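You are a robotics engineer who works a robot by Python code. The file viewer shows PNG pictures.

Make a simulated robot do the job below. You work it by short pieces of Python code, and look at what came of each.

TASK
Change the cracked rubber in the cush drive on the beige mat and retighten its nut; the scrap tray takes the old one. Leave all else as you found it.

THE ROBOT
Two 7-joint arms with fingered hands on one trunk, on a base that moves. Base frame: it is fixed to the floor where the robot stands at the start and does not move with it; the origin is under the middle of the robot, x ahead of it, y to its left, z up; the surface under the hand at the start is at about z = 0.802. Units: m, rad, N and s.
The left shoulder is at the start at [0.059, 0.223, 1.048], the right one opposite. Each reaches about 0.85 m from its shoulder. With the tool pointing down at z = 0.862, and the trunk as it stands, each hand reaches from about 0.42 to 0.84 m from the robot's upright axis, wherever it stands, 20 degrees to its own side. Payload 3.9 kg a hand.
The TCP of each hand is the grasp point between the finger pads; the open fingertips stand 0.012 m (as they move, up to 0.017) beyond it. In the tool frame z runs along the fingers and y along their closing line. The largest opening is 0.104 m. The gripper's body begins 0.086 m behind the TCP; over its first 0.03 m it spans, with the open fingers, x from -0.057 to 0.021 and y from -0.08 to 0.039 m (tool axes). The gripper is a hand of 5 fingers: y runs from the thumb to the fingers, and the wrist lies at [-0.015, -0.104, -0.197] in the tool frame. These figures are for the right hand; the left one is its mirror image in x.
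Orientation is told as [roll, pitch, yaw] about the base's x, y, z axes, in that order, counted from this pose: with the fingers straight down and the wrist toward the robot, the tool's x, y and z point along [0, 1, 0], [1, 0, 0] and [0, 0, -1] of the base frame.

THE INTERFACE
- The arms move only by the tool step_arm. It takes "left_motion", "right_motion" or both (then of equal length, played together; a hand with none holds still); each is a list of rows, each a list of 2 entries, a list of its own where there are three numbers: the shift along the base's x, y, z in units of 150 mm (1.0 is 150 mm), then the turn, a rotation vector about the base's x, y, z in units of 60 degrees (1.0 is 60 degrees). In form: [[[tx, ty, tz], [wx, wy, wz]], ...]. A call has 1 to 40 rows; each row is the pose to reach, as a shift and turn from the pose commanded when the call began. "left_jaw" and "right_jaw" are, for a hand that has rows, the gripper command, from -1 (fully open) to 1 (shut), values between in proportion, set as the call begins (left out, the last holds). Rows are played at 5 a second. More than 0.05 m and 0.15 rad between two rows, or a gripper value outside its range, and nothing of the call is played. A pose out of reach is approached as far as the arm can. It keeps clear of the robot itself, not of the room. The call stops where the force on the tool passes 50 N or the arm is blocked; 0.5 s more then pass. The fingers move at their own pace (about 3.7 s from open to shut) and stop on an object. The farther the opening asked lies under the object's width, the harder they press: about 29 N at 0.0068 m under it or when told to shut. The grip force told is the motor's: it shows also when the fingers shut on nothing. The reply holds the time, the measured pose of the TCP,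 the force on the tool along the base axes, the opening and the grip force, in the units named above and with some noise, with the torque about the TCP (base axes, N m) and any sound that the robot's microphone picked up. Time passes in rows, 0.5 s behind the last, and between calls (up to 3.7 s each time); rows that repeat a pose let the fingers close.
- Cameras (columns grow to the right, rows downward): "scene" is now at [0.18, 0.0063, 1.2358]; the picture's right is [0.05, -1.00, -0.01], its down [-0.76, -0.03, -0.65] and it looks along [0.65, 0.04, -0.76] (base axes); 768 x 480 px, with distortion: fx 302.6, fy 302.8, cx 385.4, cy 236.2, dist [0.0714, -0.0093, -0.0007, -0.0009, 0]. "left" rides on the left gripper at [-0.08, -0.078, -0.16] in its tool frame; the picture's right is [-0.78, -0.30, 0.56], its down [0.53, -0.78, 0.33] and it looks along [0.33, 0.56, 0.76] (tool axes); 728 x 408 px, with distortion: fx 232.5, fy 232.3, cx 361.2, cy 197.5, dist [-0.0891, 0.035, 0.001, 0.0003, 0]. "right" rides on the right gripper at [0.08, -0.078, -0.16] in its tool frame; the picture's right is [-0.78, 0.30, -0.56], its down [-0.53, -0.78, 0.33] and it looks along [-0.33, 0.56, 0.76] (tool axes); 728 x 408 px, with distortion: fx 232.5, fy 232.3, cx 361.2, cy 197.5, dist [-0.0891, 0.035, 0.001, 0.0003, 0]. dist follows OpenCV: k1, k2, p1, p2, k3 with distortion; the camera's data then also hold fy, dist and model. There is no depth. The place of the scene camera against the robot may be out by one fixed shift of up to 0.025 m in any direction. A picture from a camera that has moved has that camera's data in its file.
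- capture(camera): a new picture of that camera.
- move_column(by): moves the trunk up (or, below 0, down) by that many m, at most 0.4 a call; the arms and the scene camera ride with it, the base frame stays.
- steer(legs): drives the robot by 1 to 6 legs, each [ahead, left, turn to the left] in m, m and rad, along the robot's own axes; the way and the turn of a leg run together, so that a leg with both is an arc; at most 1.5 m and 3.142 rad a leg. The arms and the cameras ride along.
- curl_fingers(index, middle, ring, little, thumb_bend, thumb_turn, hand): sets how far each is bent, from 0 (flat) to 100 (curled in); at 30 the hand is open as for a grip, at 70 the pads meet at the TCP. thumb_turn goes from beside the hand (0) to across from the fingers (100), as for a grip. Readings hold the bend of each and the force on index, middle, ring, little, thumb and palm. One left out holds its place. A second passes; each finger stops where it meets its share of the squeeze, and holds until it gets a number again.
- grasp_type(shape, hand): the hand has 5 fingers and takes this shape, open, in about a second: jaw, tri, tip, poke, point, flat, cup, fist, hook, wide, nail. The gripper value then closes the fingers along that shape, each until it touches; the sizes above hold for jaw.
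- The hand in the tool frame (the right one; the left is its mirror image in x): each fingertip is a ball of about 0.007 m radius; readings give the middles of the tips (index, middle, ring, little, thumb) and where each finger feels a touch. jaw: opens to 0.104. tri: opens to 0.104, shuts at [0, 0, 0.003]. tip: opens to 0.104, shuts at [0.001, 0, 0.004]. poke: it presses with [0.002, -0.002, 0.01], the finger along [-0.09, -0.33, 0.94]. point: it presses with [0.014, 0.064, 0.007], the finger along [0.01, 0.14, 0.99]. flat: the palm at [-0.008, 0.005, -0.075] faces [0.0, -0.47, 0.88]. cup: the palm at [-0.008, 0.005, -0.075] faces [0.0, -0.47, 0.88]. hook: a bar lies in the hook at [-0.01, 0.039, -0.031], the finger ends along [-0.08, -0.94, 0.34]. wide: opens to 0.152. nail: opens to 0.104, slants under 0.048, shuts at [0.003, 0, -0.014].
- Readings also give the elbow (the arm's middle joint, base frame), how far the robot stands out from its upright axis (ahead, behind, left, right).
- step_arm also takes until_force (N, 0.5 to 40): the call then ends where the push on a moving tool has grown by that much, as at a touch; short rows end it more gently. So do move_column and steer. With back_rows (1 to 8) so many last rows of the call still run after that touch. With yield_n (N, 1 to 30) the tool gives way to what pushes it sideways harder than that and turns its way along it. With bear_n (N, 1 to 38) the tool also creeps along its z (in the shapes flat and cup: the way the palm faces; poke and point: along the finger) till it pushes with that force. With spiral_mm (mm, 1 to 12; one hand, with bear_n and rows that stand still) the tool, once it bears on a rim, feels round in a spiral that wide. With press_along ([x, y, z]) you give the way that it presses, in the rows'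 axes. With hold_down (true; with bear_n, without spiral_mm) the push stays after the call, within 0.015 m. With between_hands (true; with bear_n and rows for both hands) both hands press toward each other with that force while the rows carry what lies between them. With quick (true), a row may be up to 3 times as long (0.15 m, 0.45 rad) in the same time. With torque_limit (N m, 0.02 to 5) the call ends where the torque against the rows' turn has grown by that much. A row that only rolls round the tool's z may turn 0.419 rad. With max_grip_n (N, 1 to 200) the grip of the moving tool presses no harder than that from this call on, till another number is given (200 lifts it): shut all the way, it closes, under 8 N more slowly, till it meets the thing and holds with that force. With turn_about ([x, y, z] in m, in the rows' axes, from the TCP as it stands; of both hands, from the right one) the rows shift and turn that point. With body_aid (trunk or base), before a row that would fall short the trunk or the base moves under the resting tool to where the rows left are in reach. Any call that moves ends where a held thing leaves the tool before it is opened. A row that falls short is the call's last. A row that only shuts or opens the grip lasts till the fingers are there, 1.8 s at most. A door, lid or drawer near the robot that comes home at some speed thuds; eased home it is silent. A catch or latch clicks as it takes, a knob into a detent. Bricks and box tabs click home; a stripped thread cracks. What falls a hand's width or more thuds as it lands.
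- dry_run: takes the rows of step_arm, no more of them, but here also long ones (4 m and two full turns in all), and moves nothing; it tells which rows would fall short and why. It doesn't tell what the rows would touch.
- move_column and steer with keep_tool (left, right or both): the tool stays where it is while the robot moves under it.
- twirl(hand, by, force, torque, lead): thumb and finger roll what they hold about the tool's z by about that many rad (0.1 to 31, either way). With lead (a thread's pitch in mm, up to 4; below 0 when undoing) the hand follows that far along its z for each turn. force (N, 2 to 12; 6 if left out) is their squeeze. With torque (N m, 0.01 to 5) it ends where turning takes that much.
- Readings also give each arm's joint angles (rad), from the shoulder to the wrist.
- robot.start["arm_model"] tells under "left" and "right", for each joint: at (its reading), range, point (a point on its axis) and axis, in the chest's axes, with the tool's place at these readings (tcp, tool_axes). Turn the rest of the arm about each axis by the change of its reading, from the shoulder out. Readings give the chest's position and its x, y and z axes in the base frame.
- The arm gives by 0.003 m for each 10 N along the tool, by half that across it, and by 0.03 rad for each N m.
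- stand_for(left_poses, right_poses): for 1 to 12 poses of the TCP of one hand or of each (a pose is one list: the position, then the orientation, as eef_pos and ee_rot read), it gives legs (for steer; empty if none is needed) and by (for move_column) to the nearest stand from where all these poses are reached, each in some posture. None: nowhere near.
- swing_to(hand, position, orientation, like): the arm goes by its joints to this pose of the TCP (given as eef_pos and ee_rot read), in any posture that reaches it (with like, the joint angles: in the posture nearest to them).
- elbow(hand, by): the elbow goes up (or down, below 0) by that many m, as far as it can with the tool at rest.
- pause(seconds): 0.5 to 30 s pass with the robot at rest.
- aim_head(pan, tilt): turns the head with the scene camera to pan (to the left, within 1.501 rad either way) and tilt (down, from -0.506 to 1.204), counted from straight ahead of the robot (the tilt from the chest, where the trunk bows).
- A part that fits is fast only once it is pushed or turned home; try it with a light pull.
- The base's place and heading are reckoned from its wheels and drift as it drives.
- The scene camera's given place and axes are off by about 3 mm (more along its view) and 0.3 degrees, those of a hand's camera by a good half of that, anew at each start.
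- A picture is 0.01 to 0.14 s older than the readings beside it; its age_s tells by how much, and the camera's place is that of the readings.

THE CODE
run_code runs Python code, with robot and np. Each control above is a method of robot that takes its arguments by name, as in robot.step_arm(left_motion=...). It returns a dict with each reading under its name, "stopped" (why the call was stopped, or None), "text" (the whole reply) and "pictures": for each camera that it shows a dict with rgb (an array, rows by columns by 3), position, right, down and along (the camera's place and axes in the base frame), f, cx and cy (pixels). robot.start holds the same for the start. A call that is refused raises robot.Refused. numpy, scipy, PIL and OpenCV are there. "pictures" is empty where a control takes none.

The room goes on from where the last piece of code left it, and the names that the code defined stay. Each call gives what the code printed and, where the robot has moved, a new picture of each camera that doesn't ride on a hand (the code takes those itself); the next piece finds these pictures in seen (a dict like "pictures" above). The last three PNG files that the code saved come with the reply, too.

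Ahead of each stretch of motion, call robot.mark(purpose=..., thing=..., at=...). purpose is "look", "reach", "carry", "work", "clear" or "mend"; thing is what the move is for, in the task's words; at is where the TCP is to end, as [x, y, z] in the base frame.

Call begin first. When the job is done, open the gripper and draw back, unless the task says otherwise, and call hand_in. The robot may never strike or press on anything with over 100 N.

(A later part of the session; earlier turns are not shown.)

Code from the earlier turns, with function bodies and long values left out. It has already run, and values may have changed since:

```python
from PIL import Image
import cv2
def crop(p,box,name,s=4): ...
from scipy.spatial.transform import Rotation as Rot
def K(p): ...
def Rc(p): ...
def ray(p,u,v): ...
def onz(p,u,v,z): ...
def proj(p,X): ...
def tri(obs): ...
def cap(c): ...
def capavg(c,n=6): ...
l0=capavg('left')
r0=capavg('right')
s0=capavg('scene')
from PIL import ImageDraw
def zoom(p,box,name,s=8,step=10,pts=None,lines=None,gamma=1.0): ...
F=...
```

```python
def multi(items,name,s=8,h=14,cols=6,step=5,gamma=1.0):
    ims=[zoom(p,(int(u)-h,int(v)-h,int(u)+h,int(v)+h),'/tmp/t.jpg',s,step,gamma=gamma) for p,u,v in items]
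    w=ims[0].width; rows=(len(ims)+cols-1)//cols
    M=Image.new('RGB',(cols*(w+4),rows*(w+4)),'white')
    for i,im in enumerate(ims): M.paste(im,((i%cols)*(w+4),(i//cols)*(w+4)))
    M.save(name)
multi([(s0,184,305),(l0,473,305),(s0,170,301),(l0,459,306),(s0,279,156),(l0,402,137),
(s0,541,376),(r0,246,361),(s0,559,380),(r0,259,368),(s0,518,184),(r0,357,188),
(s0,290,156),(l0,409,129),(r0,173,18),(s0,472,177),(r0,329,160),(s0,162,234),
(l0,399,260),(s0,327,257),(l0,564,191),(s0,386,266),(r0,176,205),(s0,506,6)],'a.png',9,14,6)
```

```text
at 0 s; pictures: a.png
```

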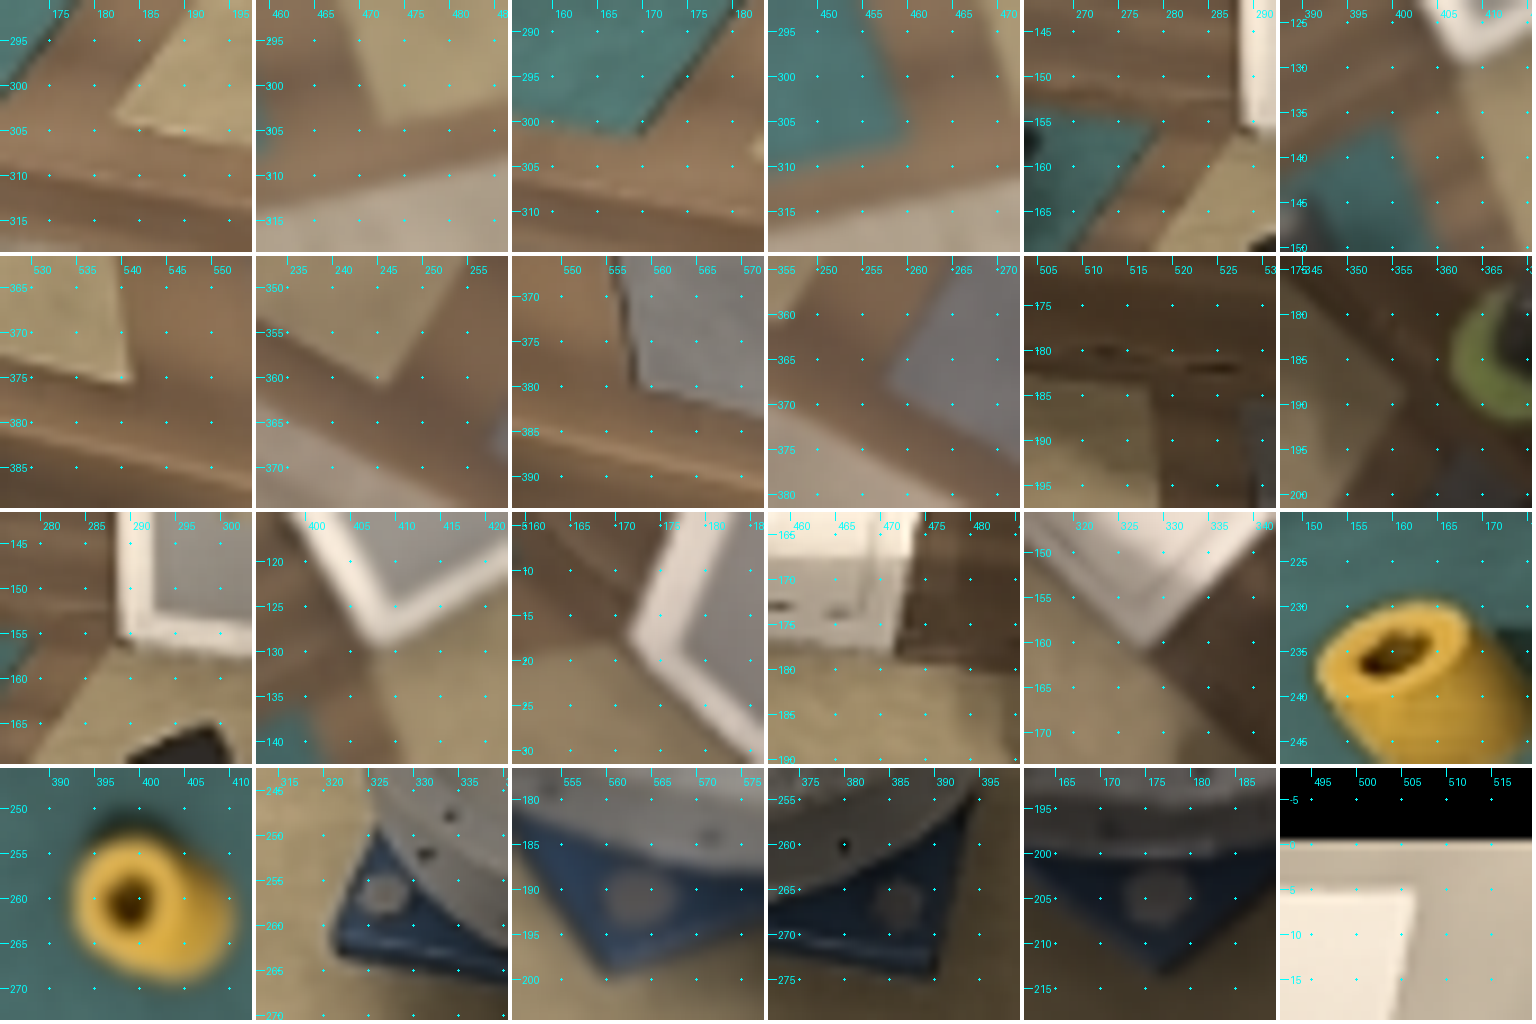

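```python
from scipy.optimize import least_squares
s0['cam']='scene';l0['cam']='left';r0['cam']='right'
OBS={}
for n,o in F.items(): OBS['b_'+n]=[(s0,*o[0]),(l0,*o[1]),(r0,*o[2])]
OBS.update({
'm_FL':[(s0,182.2,303.8),(l0,472.2,304.7)],
'm_t1':[(s0,169.5,301.7),(l0,460.2,307)],
'm_t2':[(s0,279.3,155.2),(l0,400,136.2)],
'm_FR':[(s0,541.2,375.6),(r0,245.8,361.1)],
'm_g':[(s0,558.6,380),(r0,257.4,368.6)],
'm_BR':[(s0,517.5,183.9),(r0,356.8,189)],
'postL':[(s0,292.5,152.7),(l0,409.6,124.8),(r0,176.8,18.6)],
'postR':[(s0,471.3,178.3),(r0,327.8,160.8)],
'bush':[(s0,160.2,235),(l0,398.8,260.4)],
'plL':[(s0,326.7,256.3),(l0,563.8,191)],
'plR':[(s0,385.8,266.5),(r0,176.3,204.8)],
'ring':[(s0,284.2,292.8),(l0,571.8,250.5)],
'jaw1':[(s0,413.9,312.3),(r0,164.6,268.4)],
'jaw2':[(s0,414.6,324.3),(r0,155.6,281.7)],
'jaw3':[(s0,427.2,312.3),(r0,181.2,273)],
'jaw4':[(s0,429.4,324.3),(r0,172.8,286.8)],
})
CAL={c:np.zeros(6) for c in ('scene','left','right')}
def corr(p,cal=None):
    c=(cal or CAL)[p['cam']]; q=dict(p); R=Rc(p)
    U,_,Vt=np.linalg.svd(R);R=U@Vt
    q['position']=np.array(p['position'])+(c[:3] if p['cam']=='scene' else R@c[:3])
    R2=R@Rot.from_rotvec(c[3:]).as_matrix()
    q['right'],q['down'],q['along']=R2.T; q['raw']=p; return q
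def bundle():
    names=list(OBS); X0=np.array([tri(OBS[n])[0] for n in names])
    cams=['scene','left','right']
    def res(x):
        cal={c:x[6*i:6*i+6] for i,c in enumerate(cams)}; zt=x[18]; X=x[19:].reshape(-1,3); r=[]
        cache={}
        for n,Xn in zip(names,X):
            for p,u,v in OBS[n]:
                if id(p) not in cache: cache[id(p)]=corr(p,cal)
                r+=list((proj(cache[id(p)],Xn)[0]-[u,v])/0.35)
            if n.startswith('m_'): r.append((Xn[2]-zt)/0.0003)
        r.append((zt-0.802)/0.0015)
        r+=list(cal['scene']/([0.012]*3+[0.004]*3))
        for c in cams[1:]: r+=list(cal[c]/([0.0015]*3+[0.003]*3))
        return np.array(r)
    s=least_squares(res,np.r_[np.zeros(18),0.802,X0.ravel()],x_scale=0.001)
    for i,c in enumerate(cams): CAL[c]=s.x[6*i:6*i+6]; print(c,CAL[c].round(4))
    print('zt',s.x[18],'cost',s.cost,len(s.fun))
    PT=dict(zip(names,s.x[19:].reshape(-1,3)))
    for n in names: print(n,PT[n].round(4),[list((proj(corr(p),PT[n])[0]-[u,v]).round(1)) for p,u,v in OBS[n]])
    return PT
np.set_printoptions(suppress=True,legacy='1.25') if np.__version__>='2' else np.set_printoptions(suppress=True)
PT=bundle()
```

```text
scene [ 0.0072 -0.0028 -0.0101 -0.0043  0.0008  0.002 ]
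left [-0.001  -0.0007  0.002   0.0006 -0.0018 -0.0002]
right [ 0.0002  0.0021 -0.0008  0.0014 -0.0006 -0.0031]
zt 0.8028172555415921 cost 12.771955956966702 121
b_far [0.5756 0.0561 0.9029] [[0.0, -0.0], [-0.1, -0.1], [-0.1, 0.1]]
b_left [0.5395 0.1051 0.9031] [[0.1, -0.1], [-0.2, -0.1], [-0.2, 0.2]]
b_near [0.4903 0.0693 0.9034] [[0.1, -0.0], [-0.0, 0.0], [-0.0, -0.0]]
b_right [0.5262 0.0203 0.9033] [[-0.1, 0.0], [0.1, 0.1], [0.1, -0.1]]
b_stud [0.533  0.0627 0.9298] [[-0.0, 0.2], [0.0, -0.1], [0.0, -0.1]]
m_FL [0.4019 0.3258 0.8028] [[-0.3, 0.1], [0.2, -0.3]]
m_t1 [0.4051 0.3456 0.8028] [[0.1, 0.0], [-0.1, 0.1]]
m_t2 [0.7895 0.2868 0.8028] [[-0.0, 0.2], [-0.1, -0.2]]
m_FR [ 0.3215 -0.1871  0.8028] [[-0.1, -0.1], [0.1, 0.2]]
m_g [ 0.3176 -0.2075  0.8028] [[0.2, 0.1], [-0.2, -0.3]]
m_BR [ 0.7055 -0.2474  0.8028] [[0.2, 0.2], [-0.1, -0.3]]
postL [0.7909 0.2534 0.8112] [[0.2, -0.2], [0.1, 0.5], [0.1, -0.2]]
postR [ 0.7251 -0.1541  0.801 ] [[-0.2, -0.1], [0.1, 0.2]]
bush [0.5148 0.4044 0.8278] [[-0.1, 0.1], [0.0, -0.1]]
plL [0.49   0.1212 0.8152] [[-0.1, 0.1], [0.0, -0.1]]
plR [0.4742 0.0204 0.8139] [[0.0, 0.0], [-0.0, -0.0]]
ring [0.413  0.169  0.8255] [[0.2, -0.2], [-0.0, 0.3]]
jaw1 [ 0.391  -0.0238  0.8216] [[-0.2, -0.1], [0.1, 0.2]]
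jaw2 [ 0.3732 -0.0249  0.8207] [[0.0, 0.0], [-0.0, -0.0]]
jaw3 [ 0.3941 -0.0437  0.8169] [[-0.1, -0.0], [0.0, 0.1]]
jaw4 [ 0.375  -0.0457  0.819 ] [[-0.1, -0.0], [0.0, 0.1]]
at 0 s; pictures: none, as the robot has not moved
```

```python
S0,L0,R0=corr(s0),corr(l0),corr(r0)
def ortho(p,c,z,hx,hy,res=0.0002,grid=0.01,gamma=1.0,lines=None):
    # picture up = +x, picture right = -y
    xs=np.arange(c[0]+hx,c[0]-hx,-res); ys=np.arange(c[1]+hy,c[1]-hy,-res)
    Y,X=np.meshgrid(ys,xs); W=np.stack([X,Y,np.full_like(X,z)],-1).reshape(-1,3)
    cc=(W-p['position'])@Rc(p); x=cc[:,0]/cc[:,2];y=cc[:,1]/cc[:,2];r2=x*x+y*y;k1,k2,p1,p2,k3=p['dist']
    g=1+k1*r2+k2*r2*r2; xd=x*g+2*p1*x*y+p2*(r2+2*x*x); yd=y*g+p1*(r2+2*y*y)+2*p2*x*y
    u=(xd*p['f']+p['cx']).reshape(X.shape).astype(np.float32); v=(yd*p['fy']+p['cy']).reshape(X.shape).astype(np.float32)
    a=cv2.remap(p['rgb'],u,v,cv2.INTER_CUBIC)
    if gamma!=1: a=(255*(a/255.)**gamma).astype(np.uint8)
    im=Image.fromarray(a); d=ImageDraw.Draw(im)
    T=lambda x,y:((ys[0]-y)/res,(xs[0]-x)/res)
    if grid:
        gx=np.arange(np.ceil(xs[-1]/grid),xs[0]/grid)*grid; gy=np.arange(np.ceil(ys[-1]/grid),ys[0]/grid)*grid
        for x in gx:
            d.text((2,T(x,0)[1]-5),'%d'%round(x*1000),fill=(0,255,255))
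            for y in gy:
                a,b=T(x,y); d.point([(a,b),(a+1,b),(a-1,b),(a,b+1),(a,b-1)],fill=(0,255,255))
        for y in gy: d.text((T(0,y)[0]-8,2),'%d'%round(y*1000),fill=(0,255,255))
    for L in (lines or []): d.line([T(q[0],q[1]) for q in L],fill=(255,0,255))
    return im
def hcat(ims,name,vert=False):
    if vert:
        M=Image.new('RGB',(max(i.width for i in ims),sum(i.height+4 for i in ims)),'white');y=0
        for i in ims: M.paste(i,(0,y));y+=i.height+4
    else:
        M=Image.new('RGB',(sum(i.width+4 for i in ims),max(i.height for i in ims)),'white');x=0
        for i in ims: M.paste(i,(x,0));x+=i.width+4
    if name: M.save(name)
    return M
def poly(c,r,n,a0=0,z=None):
    return [np.array([c[0]+r*np.cos(a0+2*np.pi*i/n),c[1]+r*np.sin(a0+2*np.pi*i/n),c[2] if z is None else z]) for i in range(n+1)]
C=np.array([0.5329,0.0627])
hcat([ortho(q,(0.395,0.065),0.8215,0.04,0.135,0.0002,gamma=0.8) for q in (S0,L0,R0)],'a.png',True)
hcat([ortho(q,C,0.9275,0.025,0.025,0.0001,0.005) for q in (S0,L0,R0)],'b.png')
hcat([ortho(q,C,0.899,0.095,0.095,0.0004,0.02) for q in (S0,L0,R0)],'c.png')
```

```text
at 0 s; pictures: a.png, b.png, c.png
```

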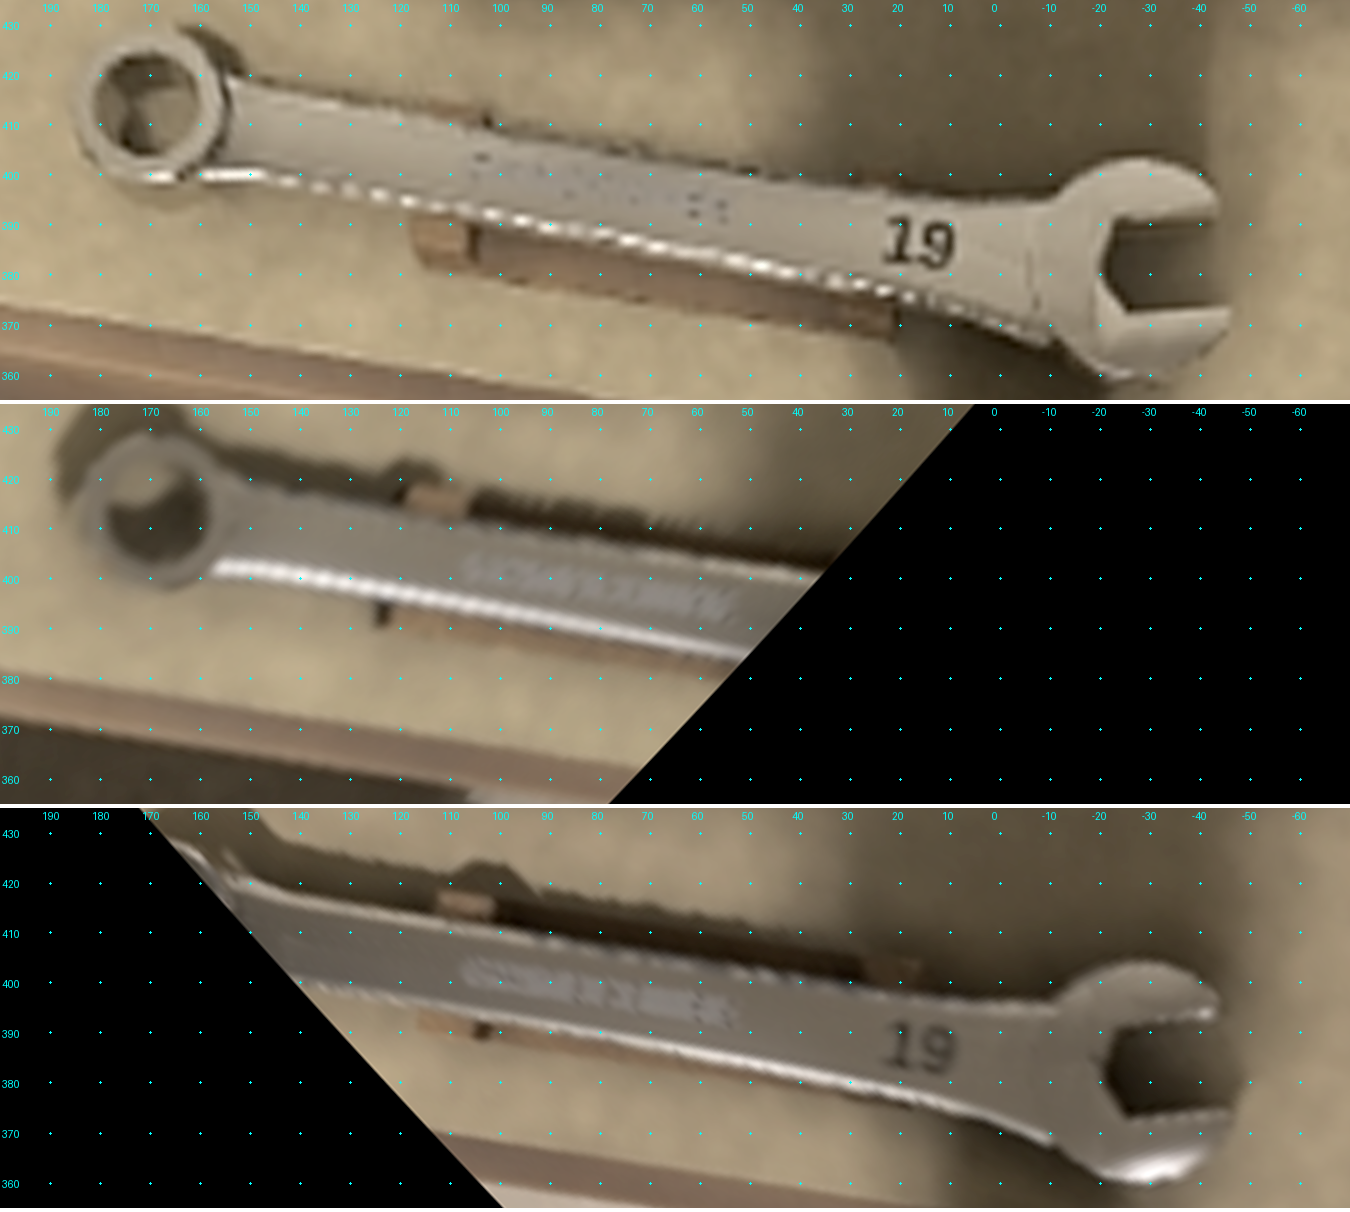

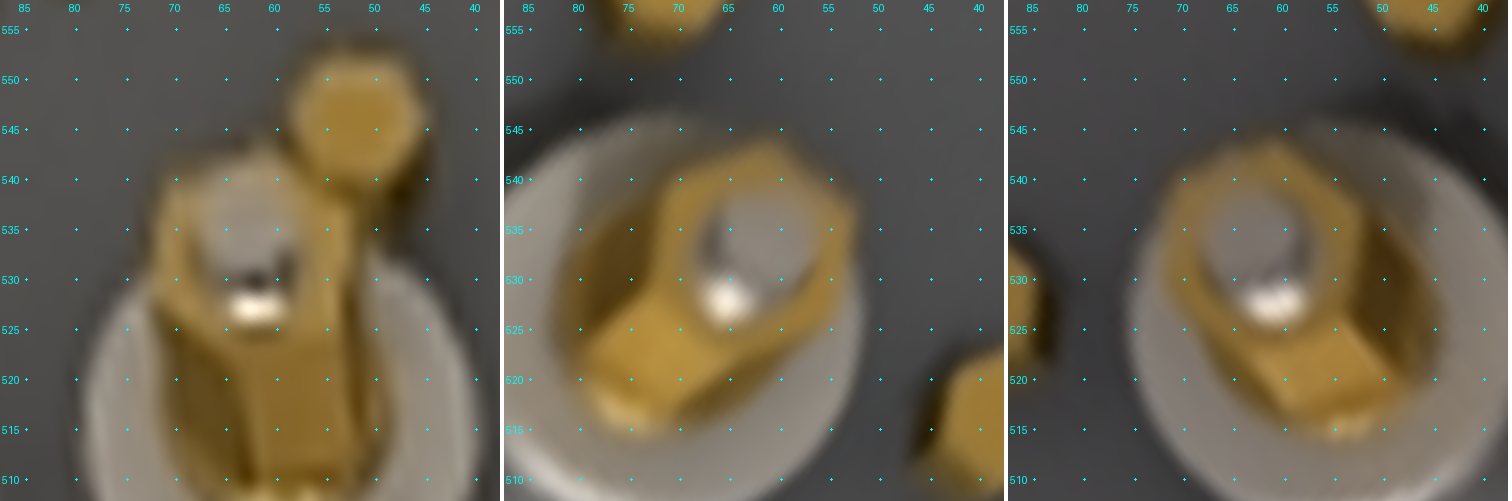

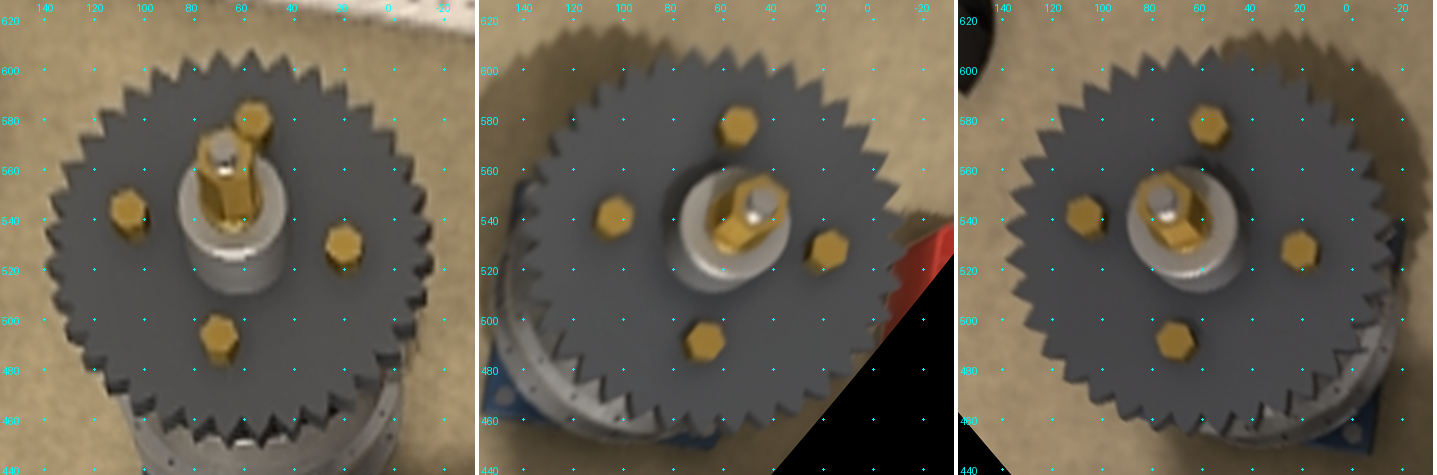

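```python
d2r=np.pi/180
def show(r,keys=None):
    print(r['text'] if keys is None else {k:r.get(k) for k in keys})
LP=[[0.396,0.068,0.822,0,0,-8.7*d2r],[0.396,0.068,0.93,0,0,-8.7*d2r],[0.548,0.162,0.924,0,0,-8.7*d2r],[0.61,0.12,0.924,0,0,-54*d2r],[0.49,0.155,0.924,0,0,25*d2r]]
RP=[[0.533,0.063,0.92,0,0,20*d2r],[0.533,0.063,1.0,0,0,20*d2r],[0.5,-0.13,0.83,0,0,0],[0.69,0.235,0.82,0,0,90*d2r]]
show(robot.stand_for(left_poses=LP)); show(robot.stand_for(right_poses=RP)); show(robot.stand_for(left_poses=LP,right_poses=RP))
for q in LP: print(q, robot.stand_for(left_poses=[q])['text'])
zoom(s0,(275,158,315,202),'/tmp/1.jpg',12,5,gamma=0.5)
hcat([zoom(s0,(275,158,315,202),'/tmp/1.jpg',11,5,gamma=0.5),zoom(l0,(420,124,464,168),'/tmp/1.jpg',11,5,gamma=0.5),zoom(r0,(122,26,176,70),'/tmp/1.jpg',11,5,gamma=0.5)],'a.png')
hcat([ortho(q,(0.68,0.225),0.827,0.045,0.045,0.0002,0.01,gamma=0.5) for q in (S0,L0,R0)],'b.png')
hcat([zoom(s0,(290,15,420,100),'/tmp/1.jpg',8,50),zoom(l0,(355,0,425,65),'/tmp/1.jpg',8,50)],'c.png')
```

```text
legs: []
by: 0.0
legs: [[0.15, 0.3, 0.0]]
by: 0.0
legs: [[0.075, 0.225, 0.0]]
by: 0.0
[0.396, 0.068, 0.822, 0, 0, -0.15184364492350666] legs: []
by: 0.0
[0.396, 0.068, 0.93, 0, 0, -0.15184364492350666] legs: []
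by: 0.0
[0.548, 0.162, 0.924, 0, 0, -0.15184364492350666] legs: []
by: 0.0
[0.61, 0.12, 0.924, 0, 0, -0.9424777960769379] legs: []
by: 0.0
[0.49, 0.155, 0.924, 0, 0, 0.4363323129985824] legs: []
by: 0.0
at 0 s; pictures: scene, a.png, b.png, c.png
```

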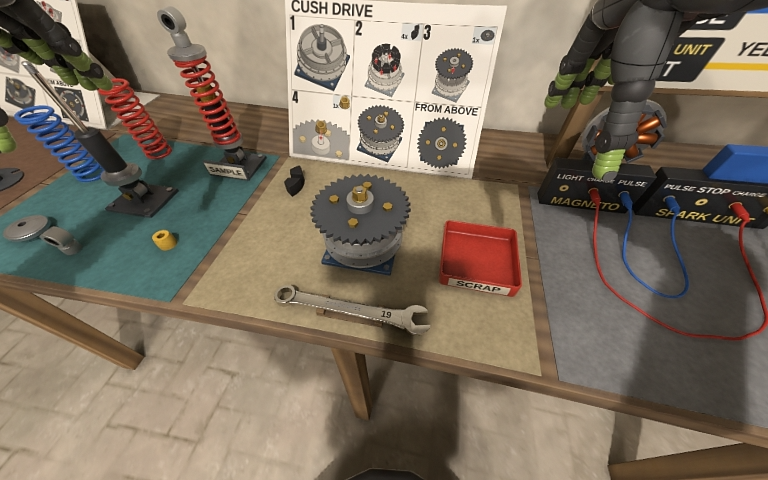

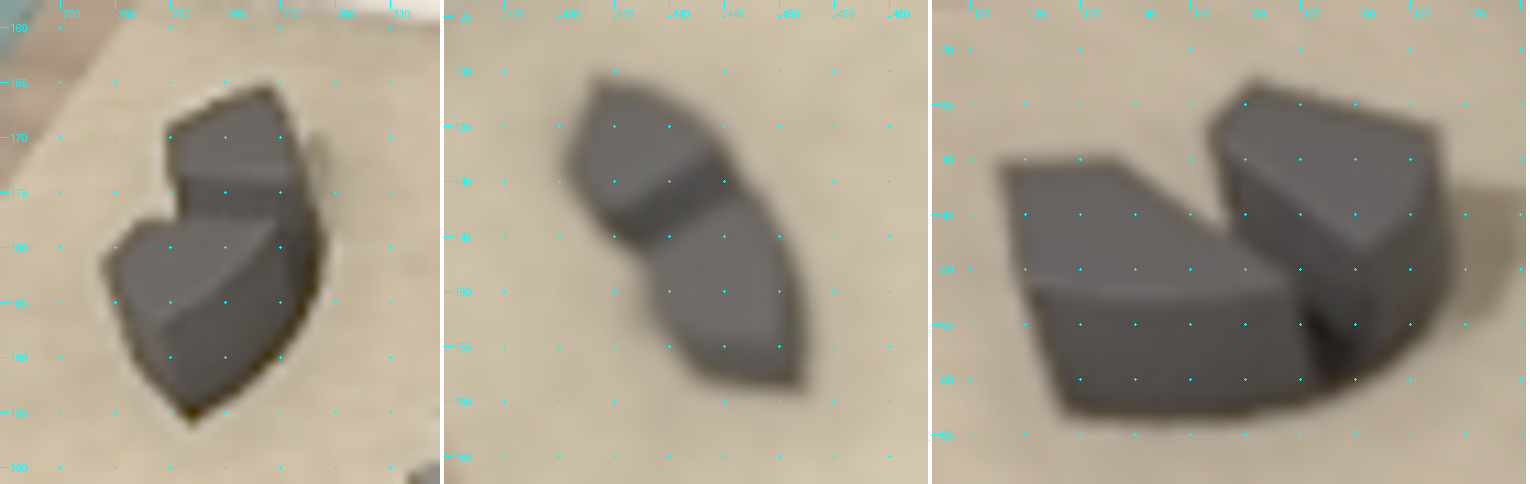

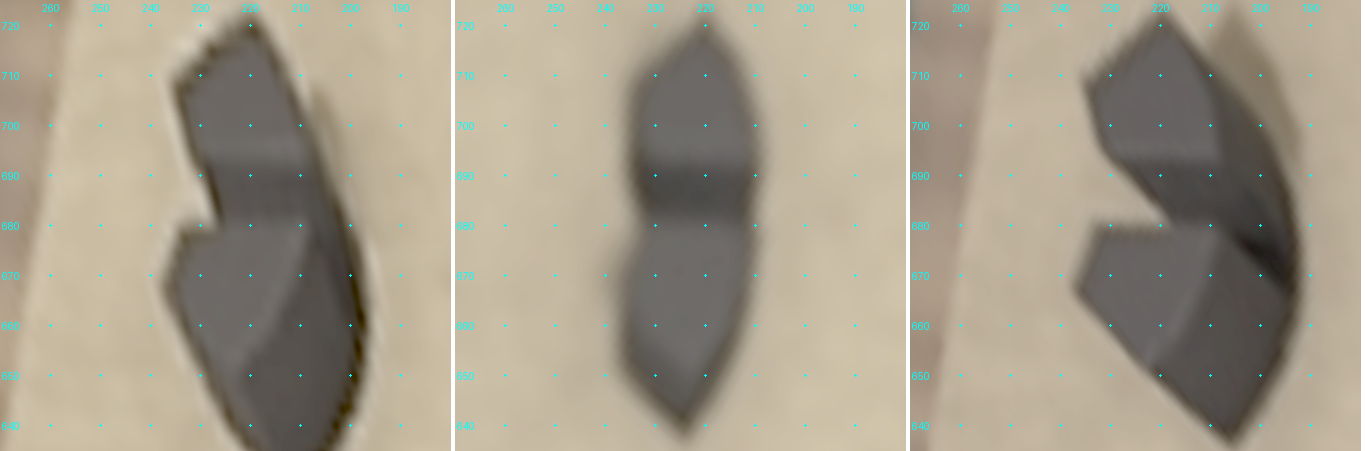

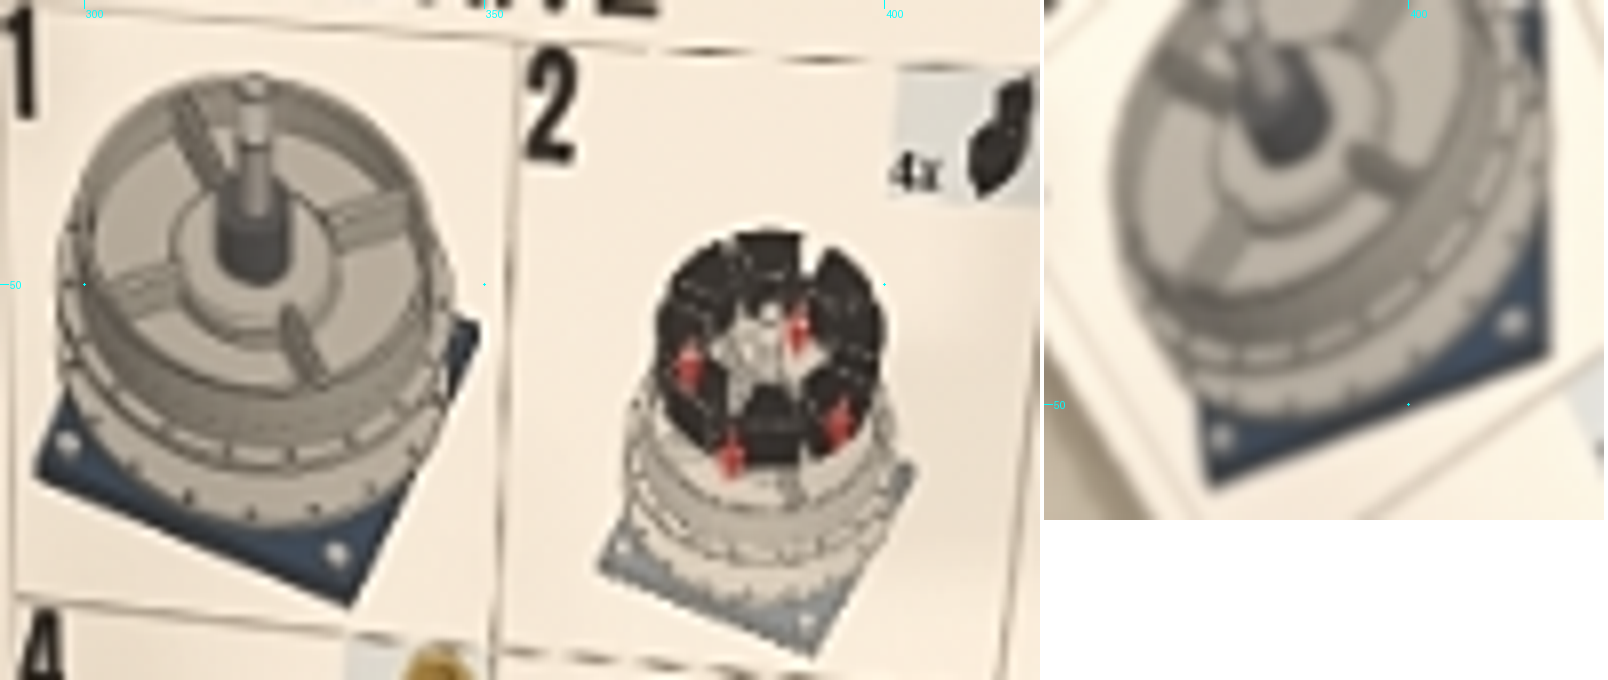

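```python
AM=robot.start['arm_model']
R_T0=np.array([[0,1,0],[1,0,0],[0,0,-1.]]).T
def Rtool(rpy): return Rot.from_euler('xyz',rpy).as_matrix()@R_T0
def rpy_of(R): return Rot.from_matrix(R@R_T0.T).as_euler('xyz')
ST=robot.start
def fk(h,q,st=None,full=False):
    st=st or ST; m=AM[h]; R=np.eye(3); t=np.zeros(3); pts=[]
    for i in range(7):
        a=np.array(m['axis'][i]);p=np.array(m['point'][i]); Ri=Rot.from_rotvec(a/np.linalg.norm(a)*(q[i]-m['at'][i])).as_matrix()
        pts.append(R@p+t); t=R@(p-Ri@p)+t; R=R@Ri
    Rch=np.array(st['chest axes']).T; pc=np.array(st['chest position'])
    P=Rch@(R@np.array(m['tcp'])+t)+pc; RR=Rch@R@np.array(m['tool_axes']).T
    return (P,RR,[Rch@p+pc for p in pts]) if full else (P,RR)
def ik(h,P,R,q0,st=None,w=0.002):
    rg=np.array(AM[h]['range']); q0=np.clip(q0,rg[:,0]+1e-3,rg[:,1]-1e-3)
    def f(q):
        p,r=fk(h,q,st); return np.r_[p-P,0.2*Rot.from_matrix(r@R.T).as_rotvec(),w*(q-q0)]
    s=least_squares(f,q0,bounds=(rg[:,0],rg[:,1]),max_nfev=60); return s.x,np.linalg.norm(s.fun[:6])
def row(dp,dr): return [list(map(float,np.array(dp)/0.15)),list(map(float,np.array(dr)/(np.pi/3)))]
def dry(h,poses,st=None):
    st=st or ST; p0=np.array(st[h+'_eef_pos']); R0_=Rtool(st[h+'_ee_rot'])
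    rows=[row(np.array(q[:3])-p0,Rot.from_matrix(Rtool(np.array(q[3:])*d2r)@R0_.T).as_rotvec()) for q in poses]
    return robot.dry_run(**{h+'_motion':rows})
r=dry('left',[[0.396,0.068,0.93,0,0,-8.7],[0.396,0.068,0.822,0,0,-8.7],[0.396,0.068,0.96,0,0,-8.7],[0.55,0.2,0.96,0,0,-30],[0.635,0.147,0.924,0,0,-54],[0.614,0.121,0.924,0,0,-54],[0.575,0.154,0.924,0,0,-24],[0.522,0.162,0.924,0,0,6],[0.474,0.144,0.924,0,0,36],[0.442,0.103,0.924,0,0,66]])
print(r)
r=dry('right',[[0.396,0.068,0.93,0,0,-8.7],[0.396,0.068,0.822,0,0,-8.7],[0.396,0.068,0.96,0,0,-8.7],[0.41,0.108,0.96,0,0,66],[0.442,0.103,0.924,0,0,66],[0.434,0.052,0.924,0,0,96],[0.452,0.004,0.924,0,0,126]])
print(r['text'])
for h in ('left','right'):
    sg=1 if h=='right' else -1
    print(h,dry(h,[[0.533,0.063,0.92,0,0,sg*a] for a in (0,30,60,90,120,150,175)])['text'])
    print(h,dry(h,[[0.533,0.063,0.92,0,0,-sg*a] for a in (0,30,60,90,120)])['text'])
print(dry('left',[[0.69,0.22,0.83,0,0,-a] for a in (0,30,60,75,90,120)])['text'])
print(dry('left',[[0.69,0.22,0.83,0,0,a] for a in (0,30,60,75,90,120)])['text'])
print(dry('left',[[0.5,-0.13,0.84,0,0,-a] for a in (0,30,60,75,90,120)])['text'])
```

```text
{'stopped': None, 'text': 'every row is in reach\nleft fingertips at the last pose, as now bent (base frame): [[0.47, 0.154, 0.922], [0.455, 0.162, 0.921], [0.44, 0.169, 0.925], [0.425, 0.173, 0.944], [0.417, 0.049, 0.923]]', 'every row is in reach': '', 'left fingertips at the last pose, as now bent (base frame)': [[0.47, 0.154, 0.922], [0.455, 0.162, 0.921], [0.44, 0.169, 0.925], [0.425, 0.173, 0.944], [0.417, 0.049, 0.923]], 'pictures': {}}
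right hand would fall short: row 6, 7 (row 6: joint 7 at its end (1 is at the shoulder); short by 0.034 m and 0.349 rad; another posture of the arm reaches the last pose; with body_aid the robot looks for a place from which the rows are in reach)
right fingertips at the last pose, as now bent (base frame): [[0.413, 0.047, 0.921], [0.426, 0.058, 0.92], [0.439, 0.068, 0.924], [0.453, 0.075, 0.943], [0.486, -0.044, 0.922]]
left every row is in reach
left fingertips at the last pose, as now bent (base frame): [[0.474, 0.064, 0.918], [0.474, 0.047, 0.917], [0.475, 0.03, 0.921], [0.479, 0.016, 0.94], [0.591, 0.068, 0.919]]
left every row is in reach
left fingertips at the last pose, as now bent (base frame): [[0.508, 0.117, 0.918], [0.493, 0.109, 0.917], [0.478, 0.101, 0.921], [0.466, 0.091, 0.94], [0.562, 0.012, 0.919]]
right right hand would fall short: row 4, 5, 6, 7 (row 4: joint 7 at its end (1 is at the shoulder); short by 0.0 m and 0.489 rad; no clear posture reaches the last pose from here; it does with the base 0.1 m ahead and 0.0 to the left; it does with the tool turned by [-0.052, -0.524, 0.0] rad about the base axes; with body_aid the robot looks for a place from which the rows are in reach)
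right fingertips at the last pose, as now bent (base frame): [[0.474, 0.061, 0.917], [0.475, 0.078, 0.916], [0.476, 0.095, 0.92], [0.479, 0.11, 0.939], [0.591, 0.057, 0.918]]
right right hand would fall short: row 4, 5 (row 4: the arm would meet the robot's body; short by 0.0 m and 0.07 rad; no clear posture reaches the last pose from here; it does with the base 0.1 m ahead and 0.0 to the left; it does with the tool turned by [0.454, -0.262, 0.0] rad about the base axes; with body_aid the robot looks for a place from which the rows are in reach)
right fingertips at the last pose, as now bent (base frame): [[0.509, 0.009, 0.917], [0.493, 0.017, 0.916], [0.479, 0.025, 0.92], [0.467, 0.035, 0.939], [0.562, 0.113, 0.918]]
left hand would fall short: row 5, 6 (row 5: the arm is stretched; short by 0.002 m and 0.209 rad; no clear posture reaches the last pose from here; it does with the base 0.1 m ahead and 0.0 to the left and the trunk moved by -0.15; with body_aid the robot looks for a place from which the rows are in reach)
left fingertips at the last pose, as now bent (base frame): [[0.655, 0.173, 0.828], [0.669, 0.164, 0.827], [0.683, 0.154, 0.831], [0.698, 0.149, 0.85], [0.719, 0.271, 0.829]]
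left hand would fall short: row 6 (row 6: the arm is stretched; short by 0.001 m and 0.471 rad; no clear posture reaches the last pose from here; it does with the base 0.1 m ahead and 0.0 to the left; it does with the tool turned by [-0.14, -0.506, 0.0] rad about the base axes; with body_aid the robot looks for a place from which the rows are in reach)
left fingertips at the last pose, as now bent (base frame): [[0.665, 0.274, 0.828], [0.65, 0.266, 0.827], [0.635, 0.258, 0.831], [0.623, 0.248, 0.85], [0.719, 0.169, 0.829]]
every row is in reach
left fingertips at the last pose, as now bent (base frame): [[0.465, -0.177, 0.838], [0.479, -0.186, 0.837], [0.493, -0.196, 0.841], [0.508, -0.201, 0.86], [0.529, -0.079, 0.839]]
at 0 s; pictures: scene
```

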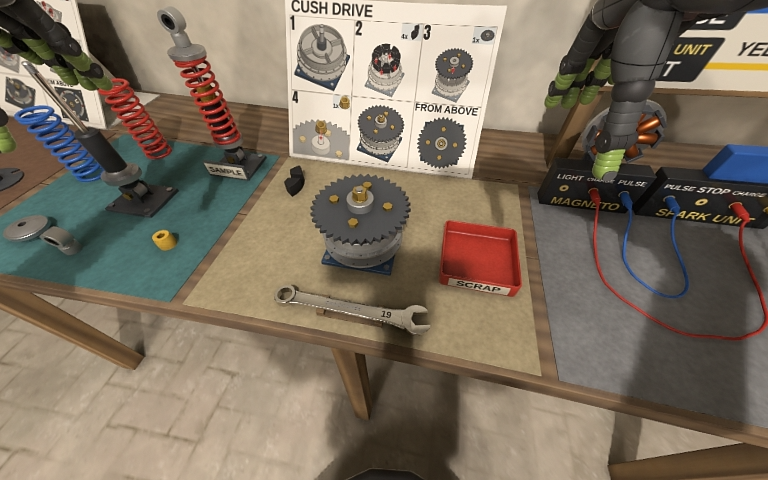

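```python
circ=lambda r,z,c=None:poly([*(C if c is None else c[:2]),z],r,72)
Ls=[circ(0.077,0.898),circ(0.021,0.912),circ(0.021,0.898),circ(0.068,0.852),circ(0.068,0.828),poly([*C,0.9275],0.01097,6,-9*d2r),poly([*C,0.915],0.01097,6,-9*d2r)]
zoom(S0,(300,165,420,285),'a.png',8,lines=Ls)
zoom(L0,(510,55,728,205),'b.png',6,lines=Ls)
zoom(R0,(75,75,250,220),'c.png',7,lines=Ls)
```

```text
at 0 s; pictures: a.png, b.png, c.png
```

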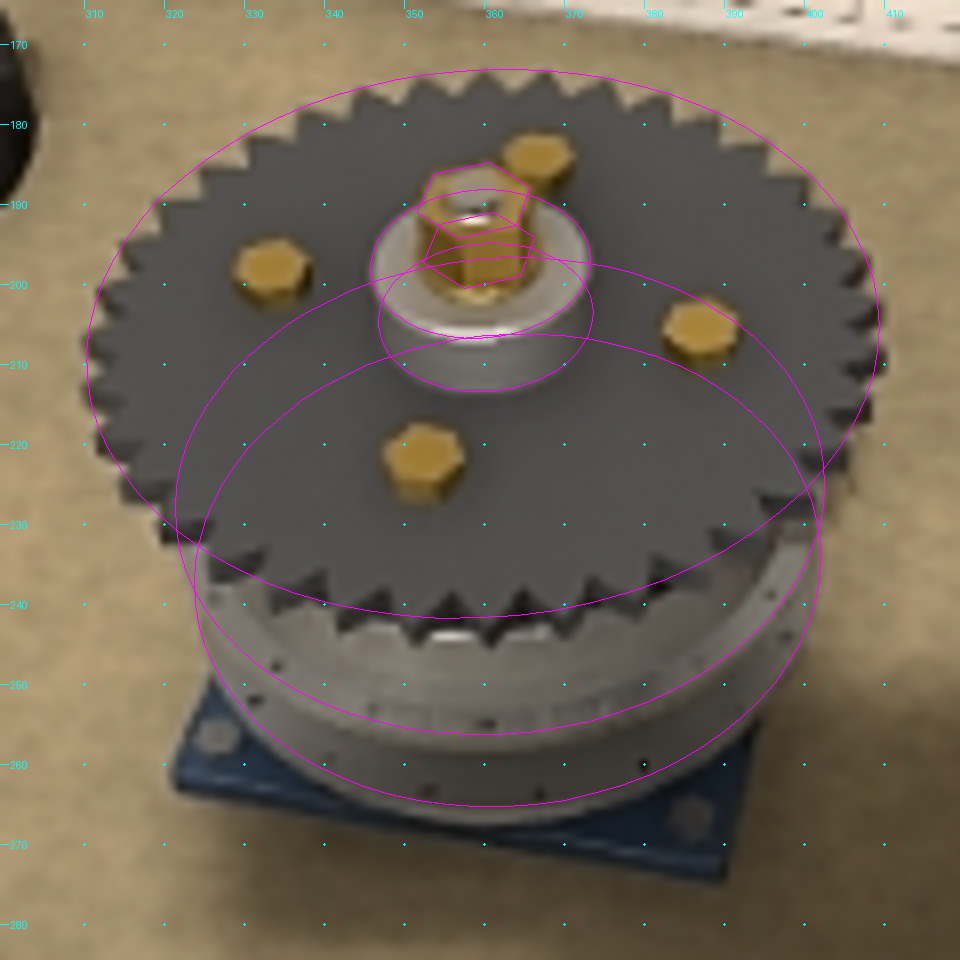

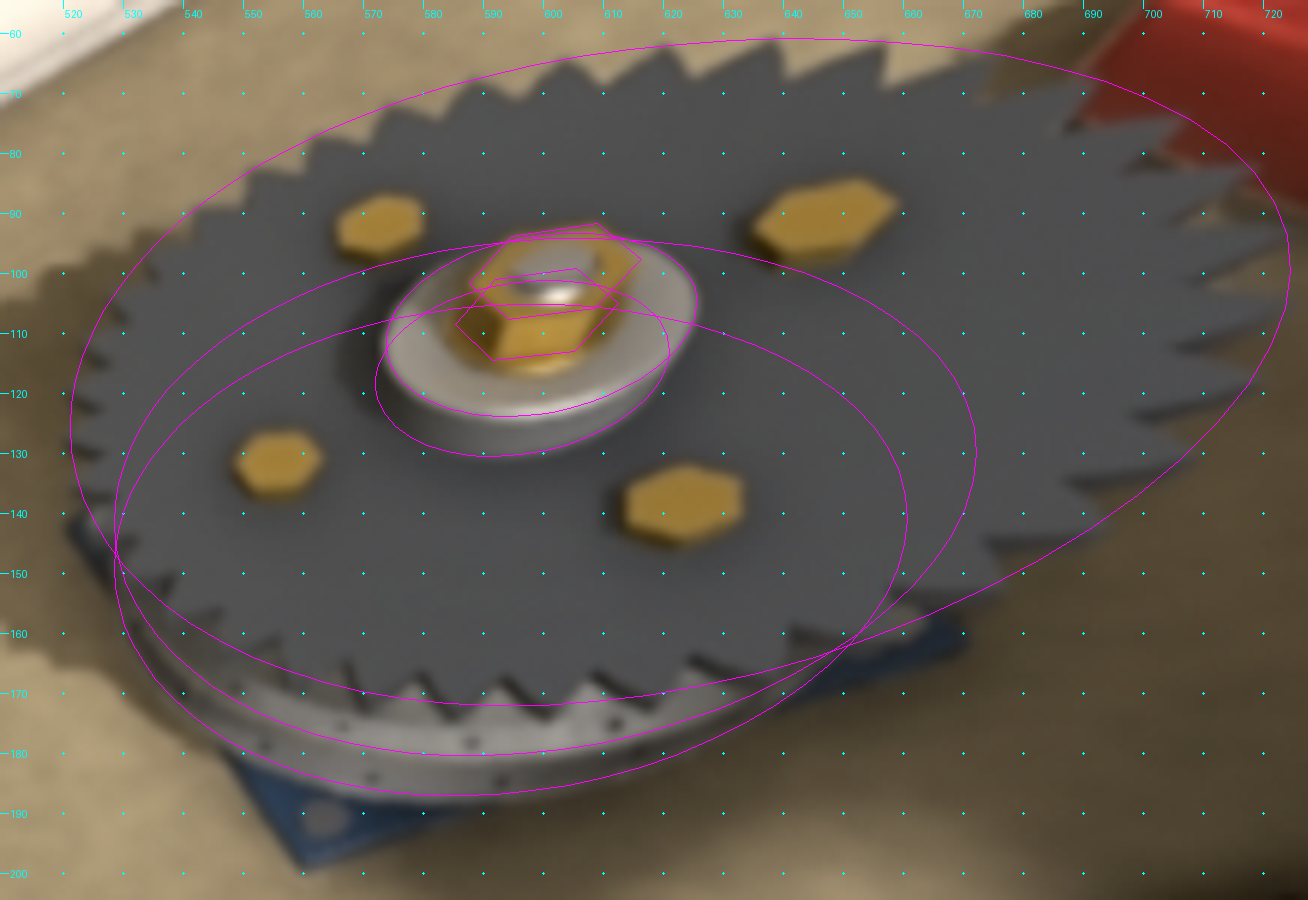

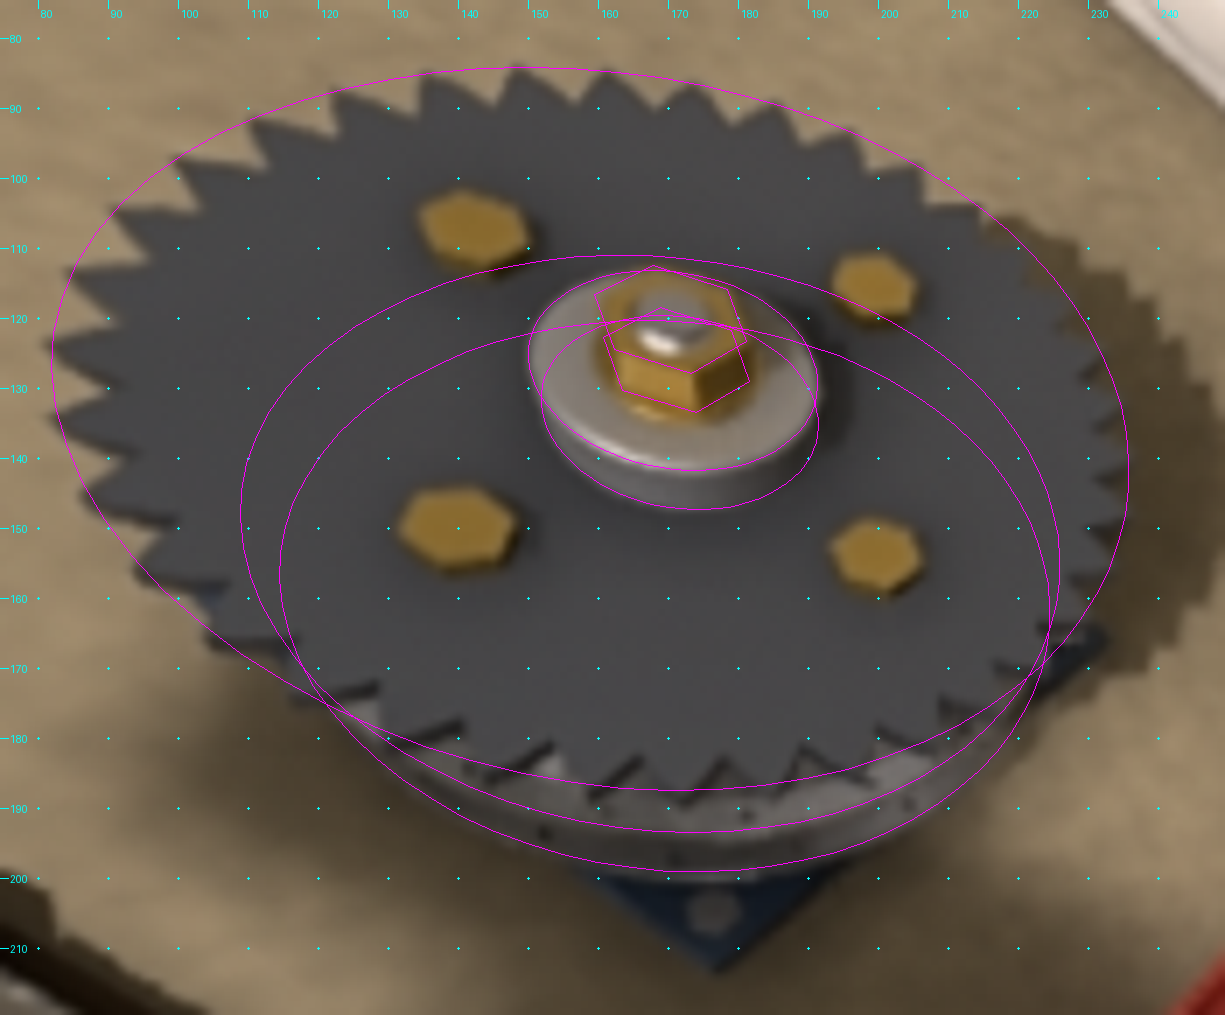

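```python
from scipy.interpolate import PchipInterpolator
def state(n=6):
    global ST
    rs=[robot.capture(camera='left') for i in range(n)]
    s=dict(rs[-1]); s.pop('pictures')
    for k in s:
        if any(k.endswith(e) for e in('eef_pos','ee_rot','_force','_moment','_width','fingertips','joint angles','finger forces')):
            s[k]=np.mean([np.array(r[k],float) for r in rs],0)
    ST=s; return s
def look(c,n=5):
    q=capavg(c,n); q['cam']=c; return corr(q)
def brief(r,h):
    f=lambda k,d:np.round(np.array(r[h+'_'+k],float),d).tolist()
    print('t',r['time_s'],h,'pos',f('eef_pos',4),'rot',np.round(np.array(r[h+'_ee_rot'])/d2r,2).tolist(),'F',f('force',1),'M',f('moment',2),'w',f('width',4),'g',f('gripper_force',1),'ff',f('finger forces',1),'stop',r['stopped'])
    known=set(robot.start.keys())
    ex={k:v for k,v in r.items() if k not in known}
    if ex: print('   ',ex)
def pose(h,st=None):
    st=st or ST; return np.array(st[h+'_eef_pos'],float),np.array(st[h+'_ee_rot'],float)
def path_rows(h,wps,v=0.18,w=0.55,n=None):
    # wps: [x,y,z,roll,pitch,yaw(deg)], smooth curve through them, eased at both ends
    p0,e0=pose(h); W=np.array([np.r_[p0,e0]]+[np.r_[q[:3],np.array(q[3:])*d2r] for q in wps])
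    W[0,5]+=2*np.pi*np.round((W[1,5]-W[0,5])/2/np.pi)
    dt=np.maximum(np.maximum(np.linalg.norm(np.diff(W[:,:3],axis=0),axis=1)/v,np.linalg.norm(np.diff(W[:,3:],axis=0),axis=1)/w),1e-3)
    t=np.r_[0,np.cumsum(dt)]; f=PchipInterpolator(t,W); N=n or max(2,int(np.ceil(t[-1]*5))+1)
    while True:
        u=np.arange(N+1)/N; s=u-0.6*np.sin(2*np.pi*u)/(2*np.pi)*0.6
        Q=f(s*t[-1]); Rs=Rot.from_euler('xyz',Q[:,3:])
        ok=np.linalg.norm(np.diff(Q[:,:3],axis=0),axis=1).max()<0.048 and (Rs[1:]*Rs[:-1].inv()).magnitude().max()<0.145
        if ok or n: break
        N+=1
    return [row(Q[i,:3]-p0,(Rs[i]*Rs[0].inv()).as_rotvec()) for i in range(1,N+1)]
def jaw(wd): return float(np.clip(1-2*wd/0.104,-1,1))
def go(h,wps,v=0.18,w=0.55,width=None,check=True,**kw):
    rows=path_rows(h,wps,v,w)
    if check:
        d=robot.dry_run(**{h+'_motion':rows})
        if 'every row is in reach' not in d['text']: print(d['text']); raise RuntimeError('reach')
    a={h+'_motion':rows}
    if width is not None: a[h+'_jaw']=jaw(width)
    r=robot.step_arm(**a,**kw); brief(r,h); state(); return r
def rel(h,dp,dr=(0,0,0),n=2,hold=0,width=None,**kw):
    rows=[row(np.array(dp)*i/n,np.array(dr)*d2r*i/n) for i in range(1,n+1)]; rows+=[rows[-1]]*hold
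    a={h+'_motion':rows}
    if width is not None: a[h+'_jaw']=jaw(width)
    r=robot.step_arm(**a,**kw); brief(r,h); state(); return r
rs=[robot.capture(camera='left') for i in range(8)]
for k in ('left_eef_pos','left_ee_rot','left_force','left_moment'): print(k,np.mean([r[k] for r in rs],0).round(4),np.std([r[k] for r in rs],0).round(4))
state(); HOME={h:pose(h) for h in ('left','right')}
robot.mark(purpose='reach',thing='spanner',at=[0.396,0.067,0.821])
go('left',[[0.392,0.13,0.96,0,0,-7],[0.388,0.068,0.87,0,0,-8.7]],width=0.045)
print(ST['left_fingertips'].round(4),ST['left_joint angles'].round(2),ST['chest position'])
L1=look('left');R1=look('right');S1=look('scene')
crop(L1,(0,0,728,408),'l.png',2);crop(R1,(0,0,728,408),'r.png',2)
```

```text
Traceback (most recent call last):
  File "code11", line 49, in <module>
    for k in ('left_eef_pos','left_ee_rot','left_force','left_moment'): print(k,np.mean([r[k] for r in rs],0).round(4),np.std([r[k] for r in rs],0).round(4))
                                                                                         ~^^^
KeyError: 'left_eef_pos'
at 0 s; pictures: none, as the robot has not moved
```

```python
print({k:v for k,v in rs[0].items() if k!='pictures'})
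for r in rs: p=r['pictures']['left']; print(p['position'],p['along'],p['age_s'])
print(np.std([r['pictures']['left']['rgb'].astype(float) for r in rs],0).mean())
```

```text
{'stopped': None, 'text': 'taken', 'taken': ''}
[0.3853 0.2505 1.2349] [ 0.5546  0.3345 -0.762 ] 0.029
[0.3853 0.2505 1.2349] [ 0.5546  0.3345 -0.762 ] 0.029
[0.3853 0.2505 1.2349] [ 0.5546  0.3345 -0.762 ] 0.029
[0.3853 0.2505 1.2349] [ 0.5546  0.3345 -0.762 ] 0.029
[0.3853 0.2505 1.2349] [ 0.5546  0.3345 -0.762 ] 0.029
[0.3853 0.2505 1.2349] [ 0.5546  0.3345 -0.762 ] 0.029
[0.3853 0.2505 1.2349] [ 0.5546  0.3345 -0.762 ] 0.029
[0.3853 0.2505 1.2349] [ 0.5546  0.3345 -0.762 ] 0.029
5.753877265832238
at 0 s; pictures: none, as the robot has not moved
```

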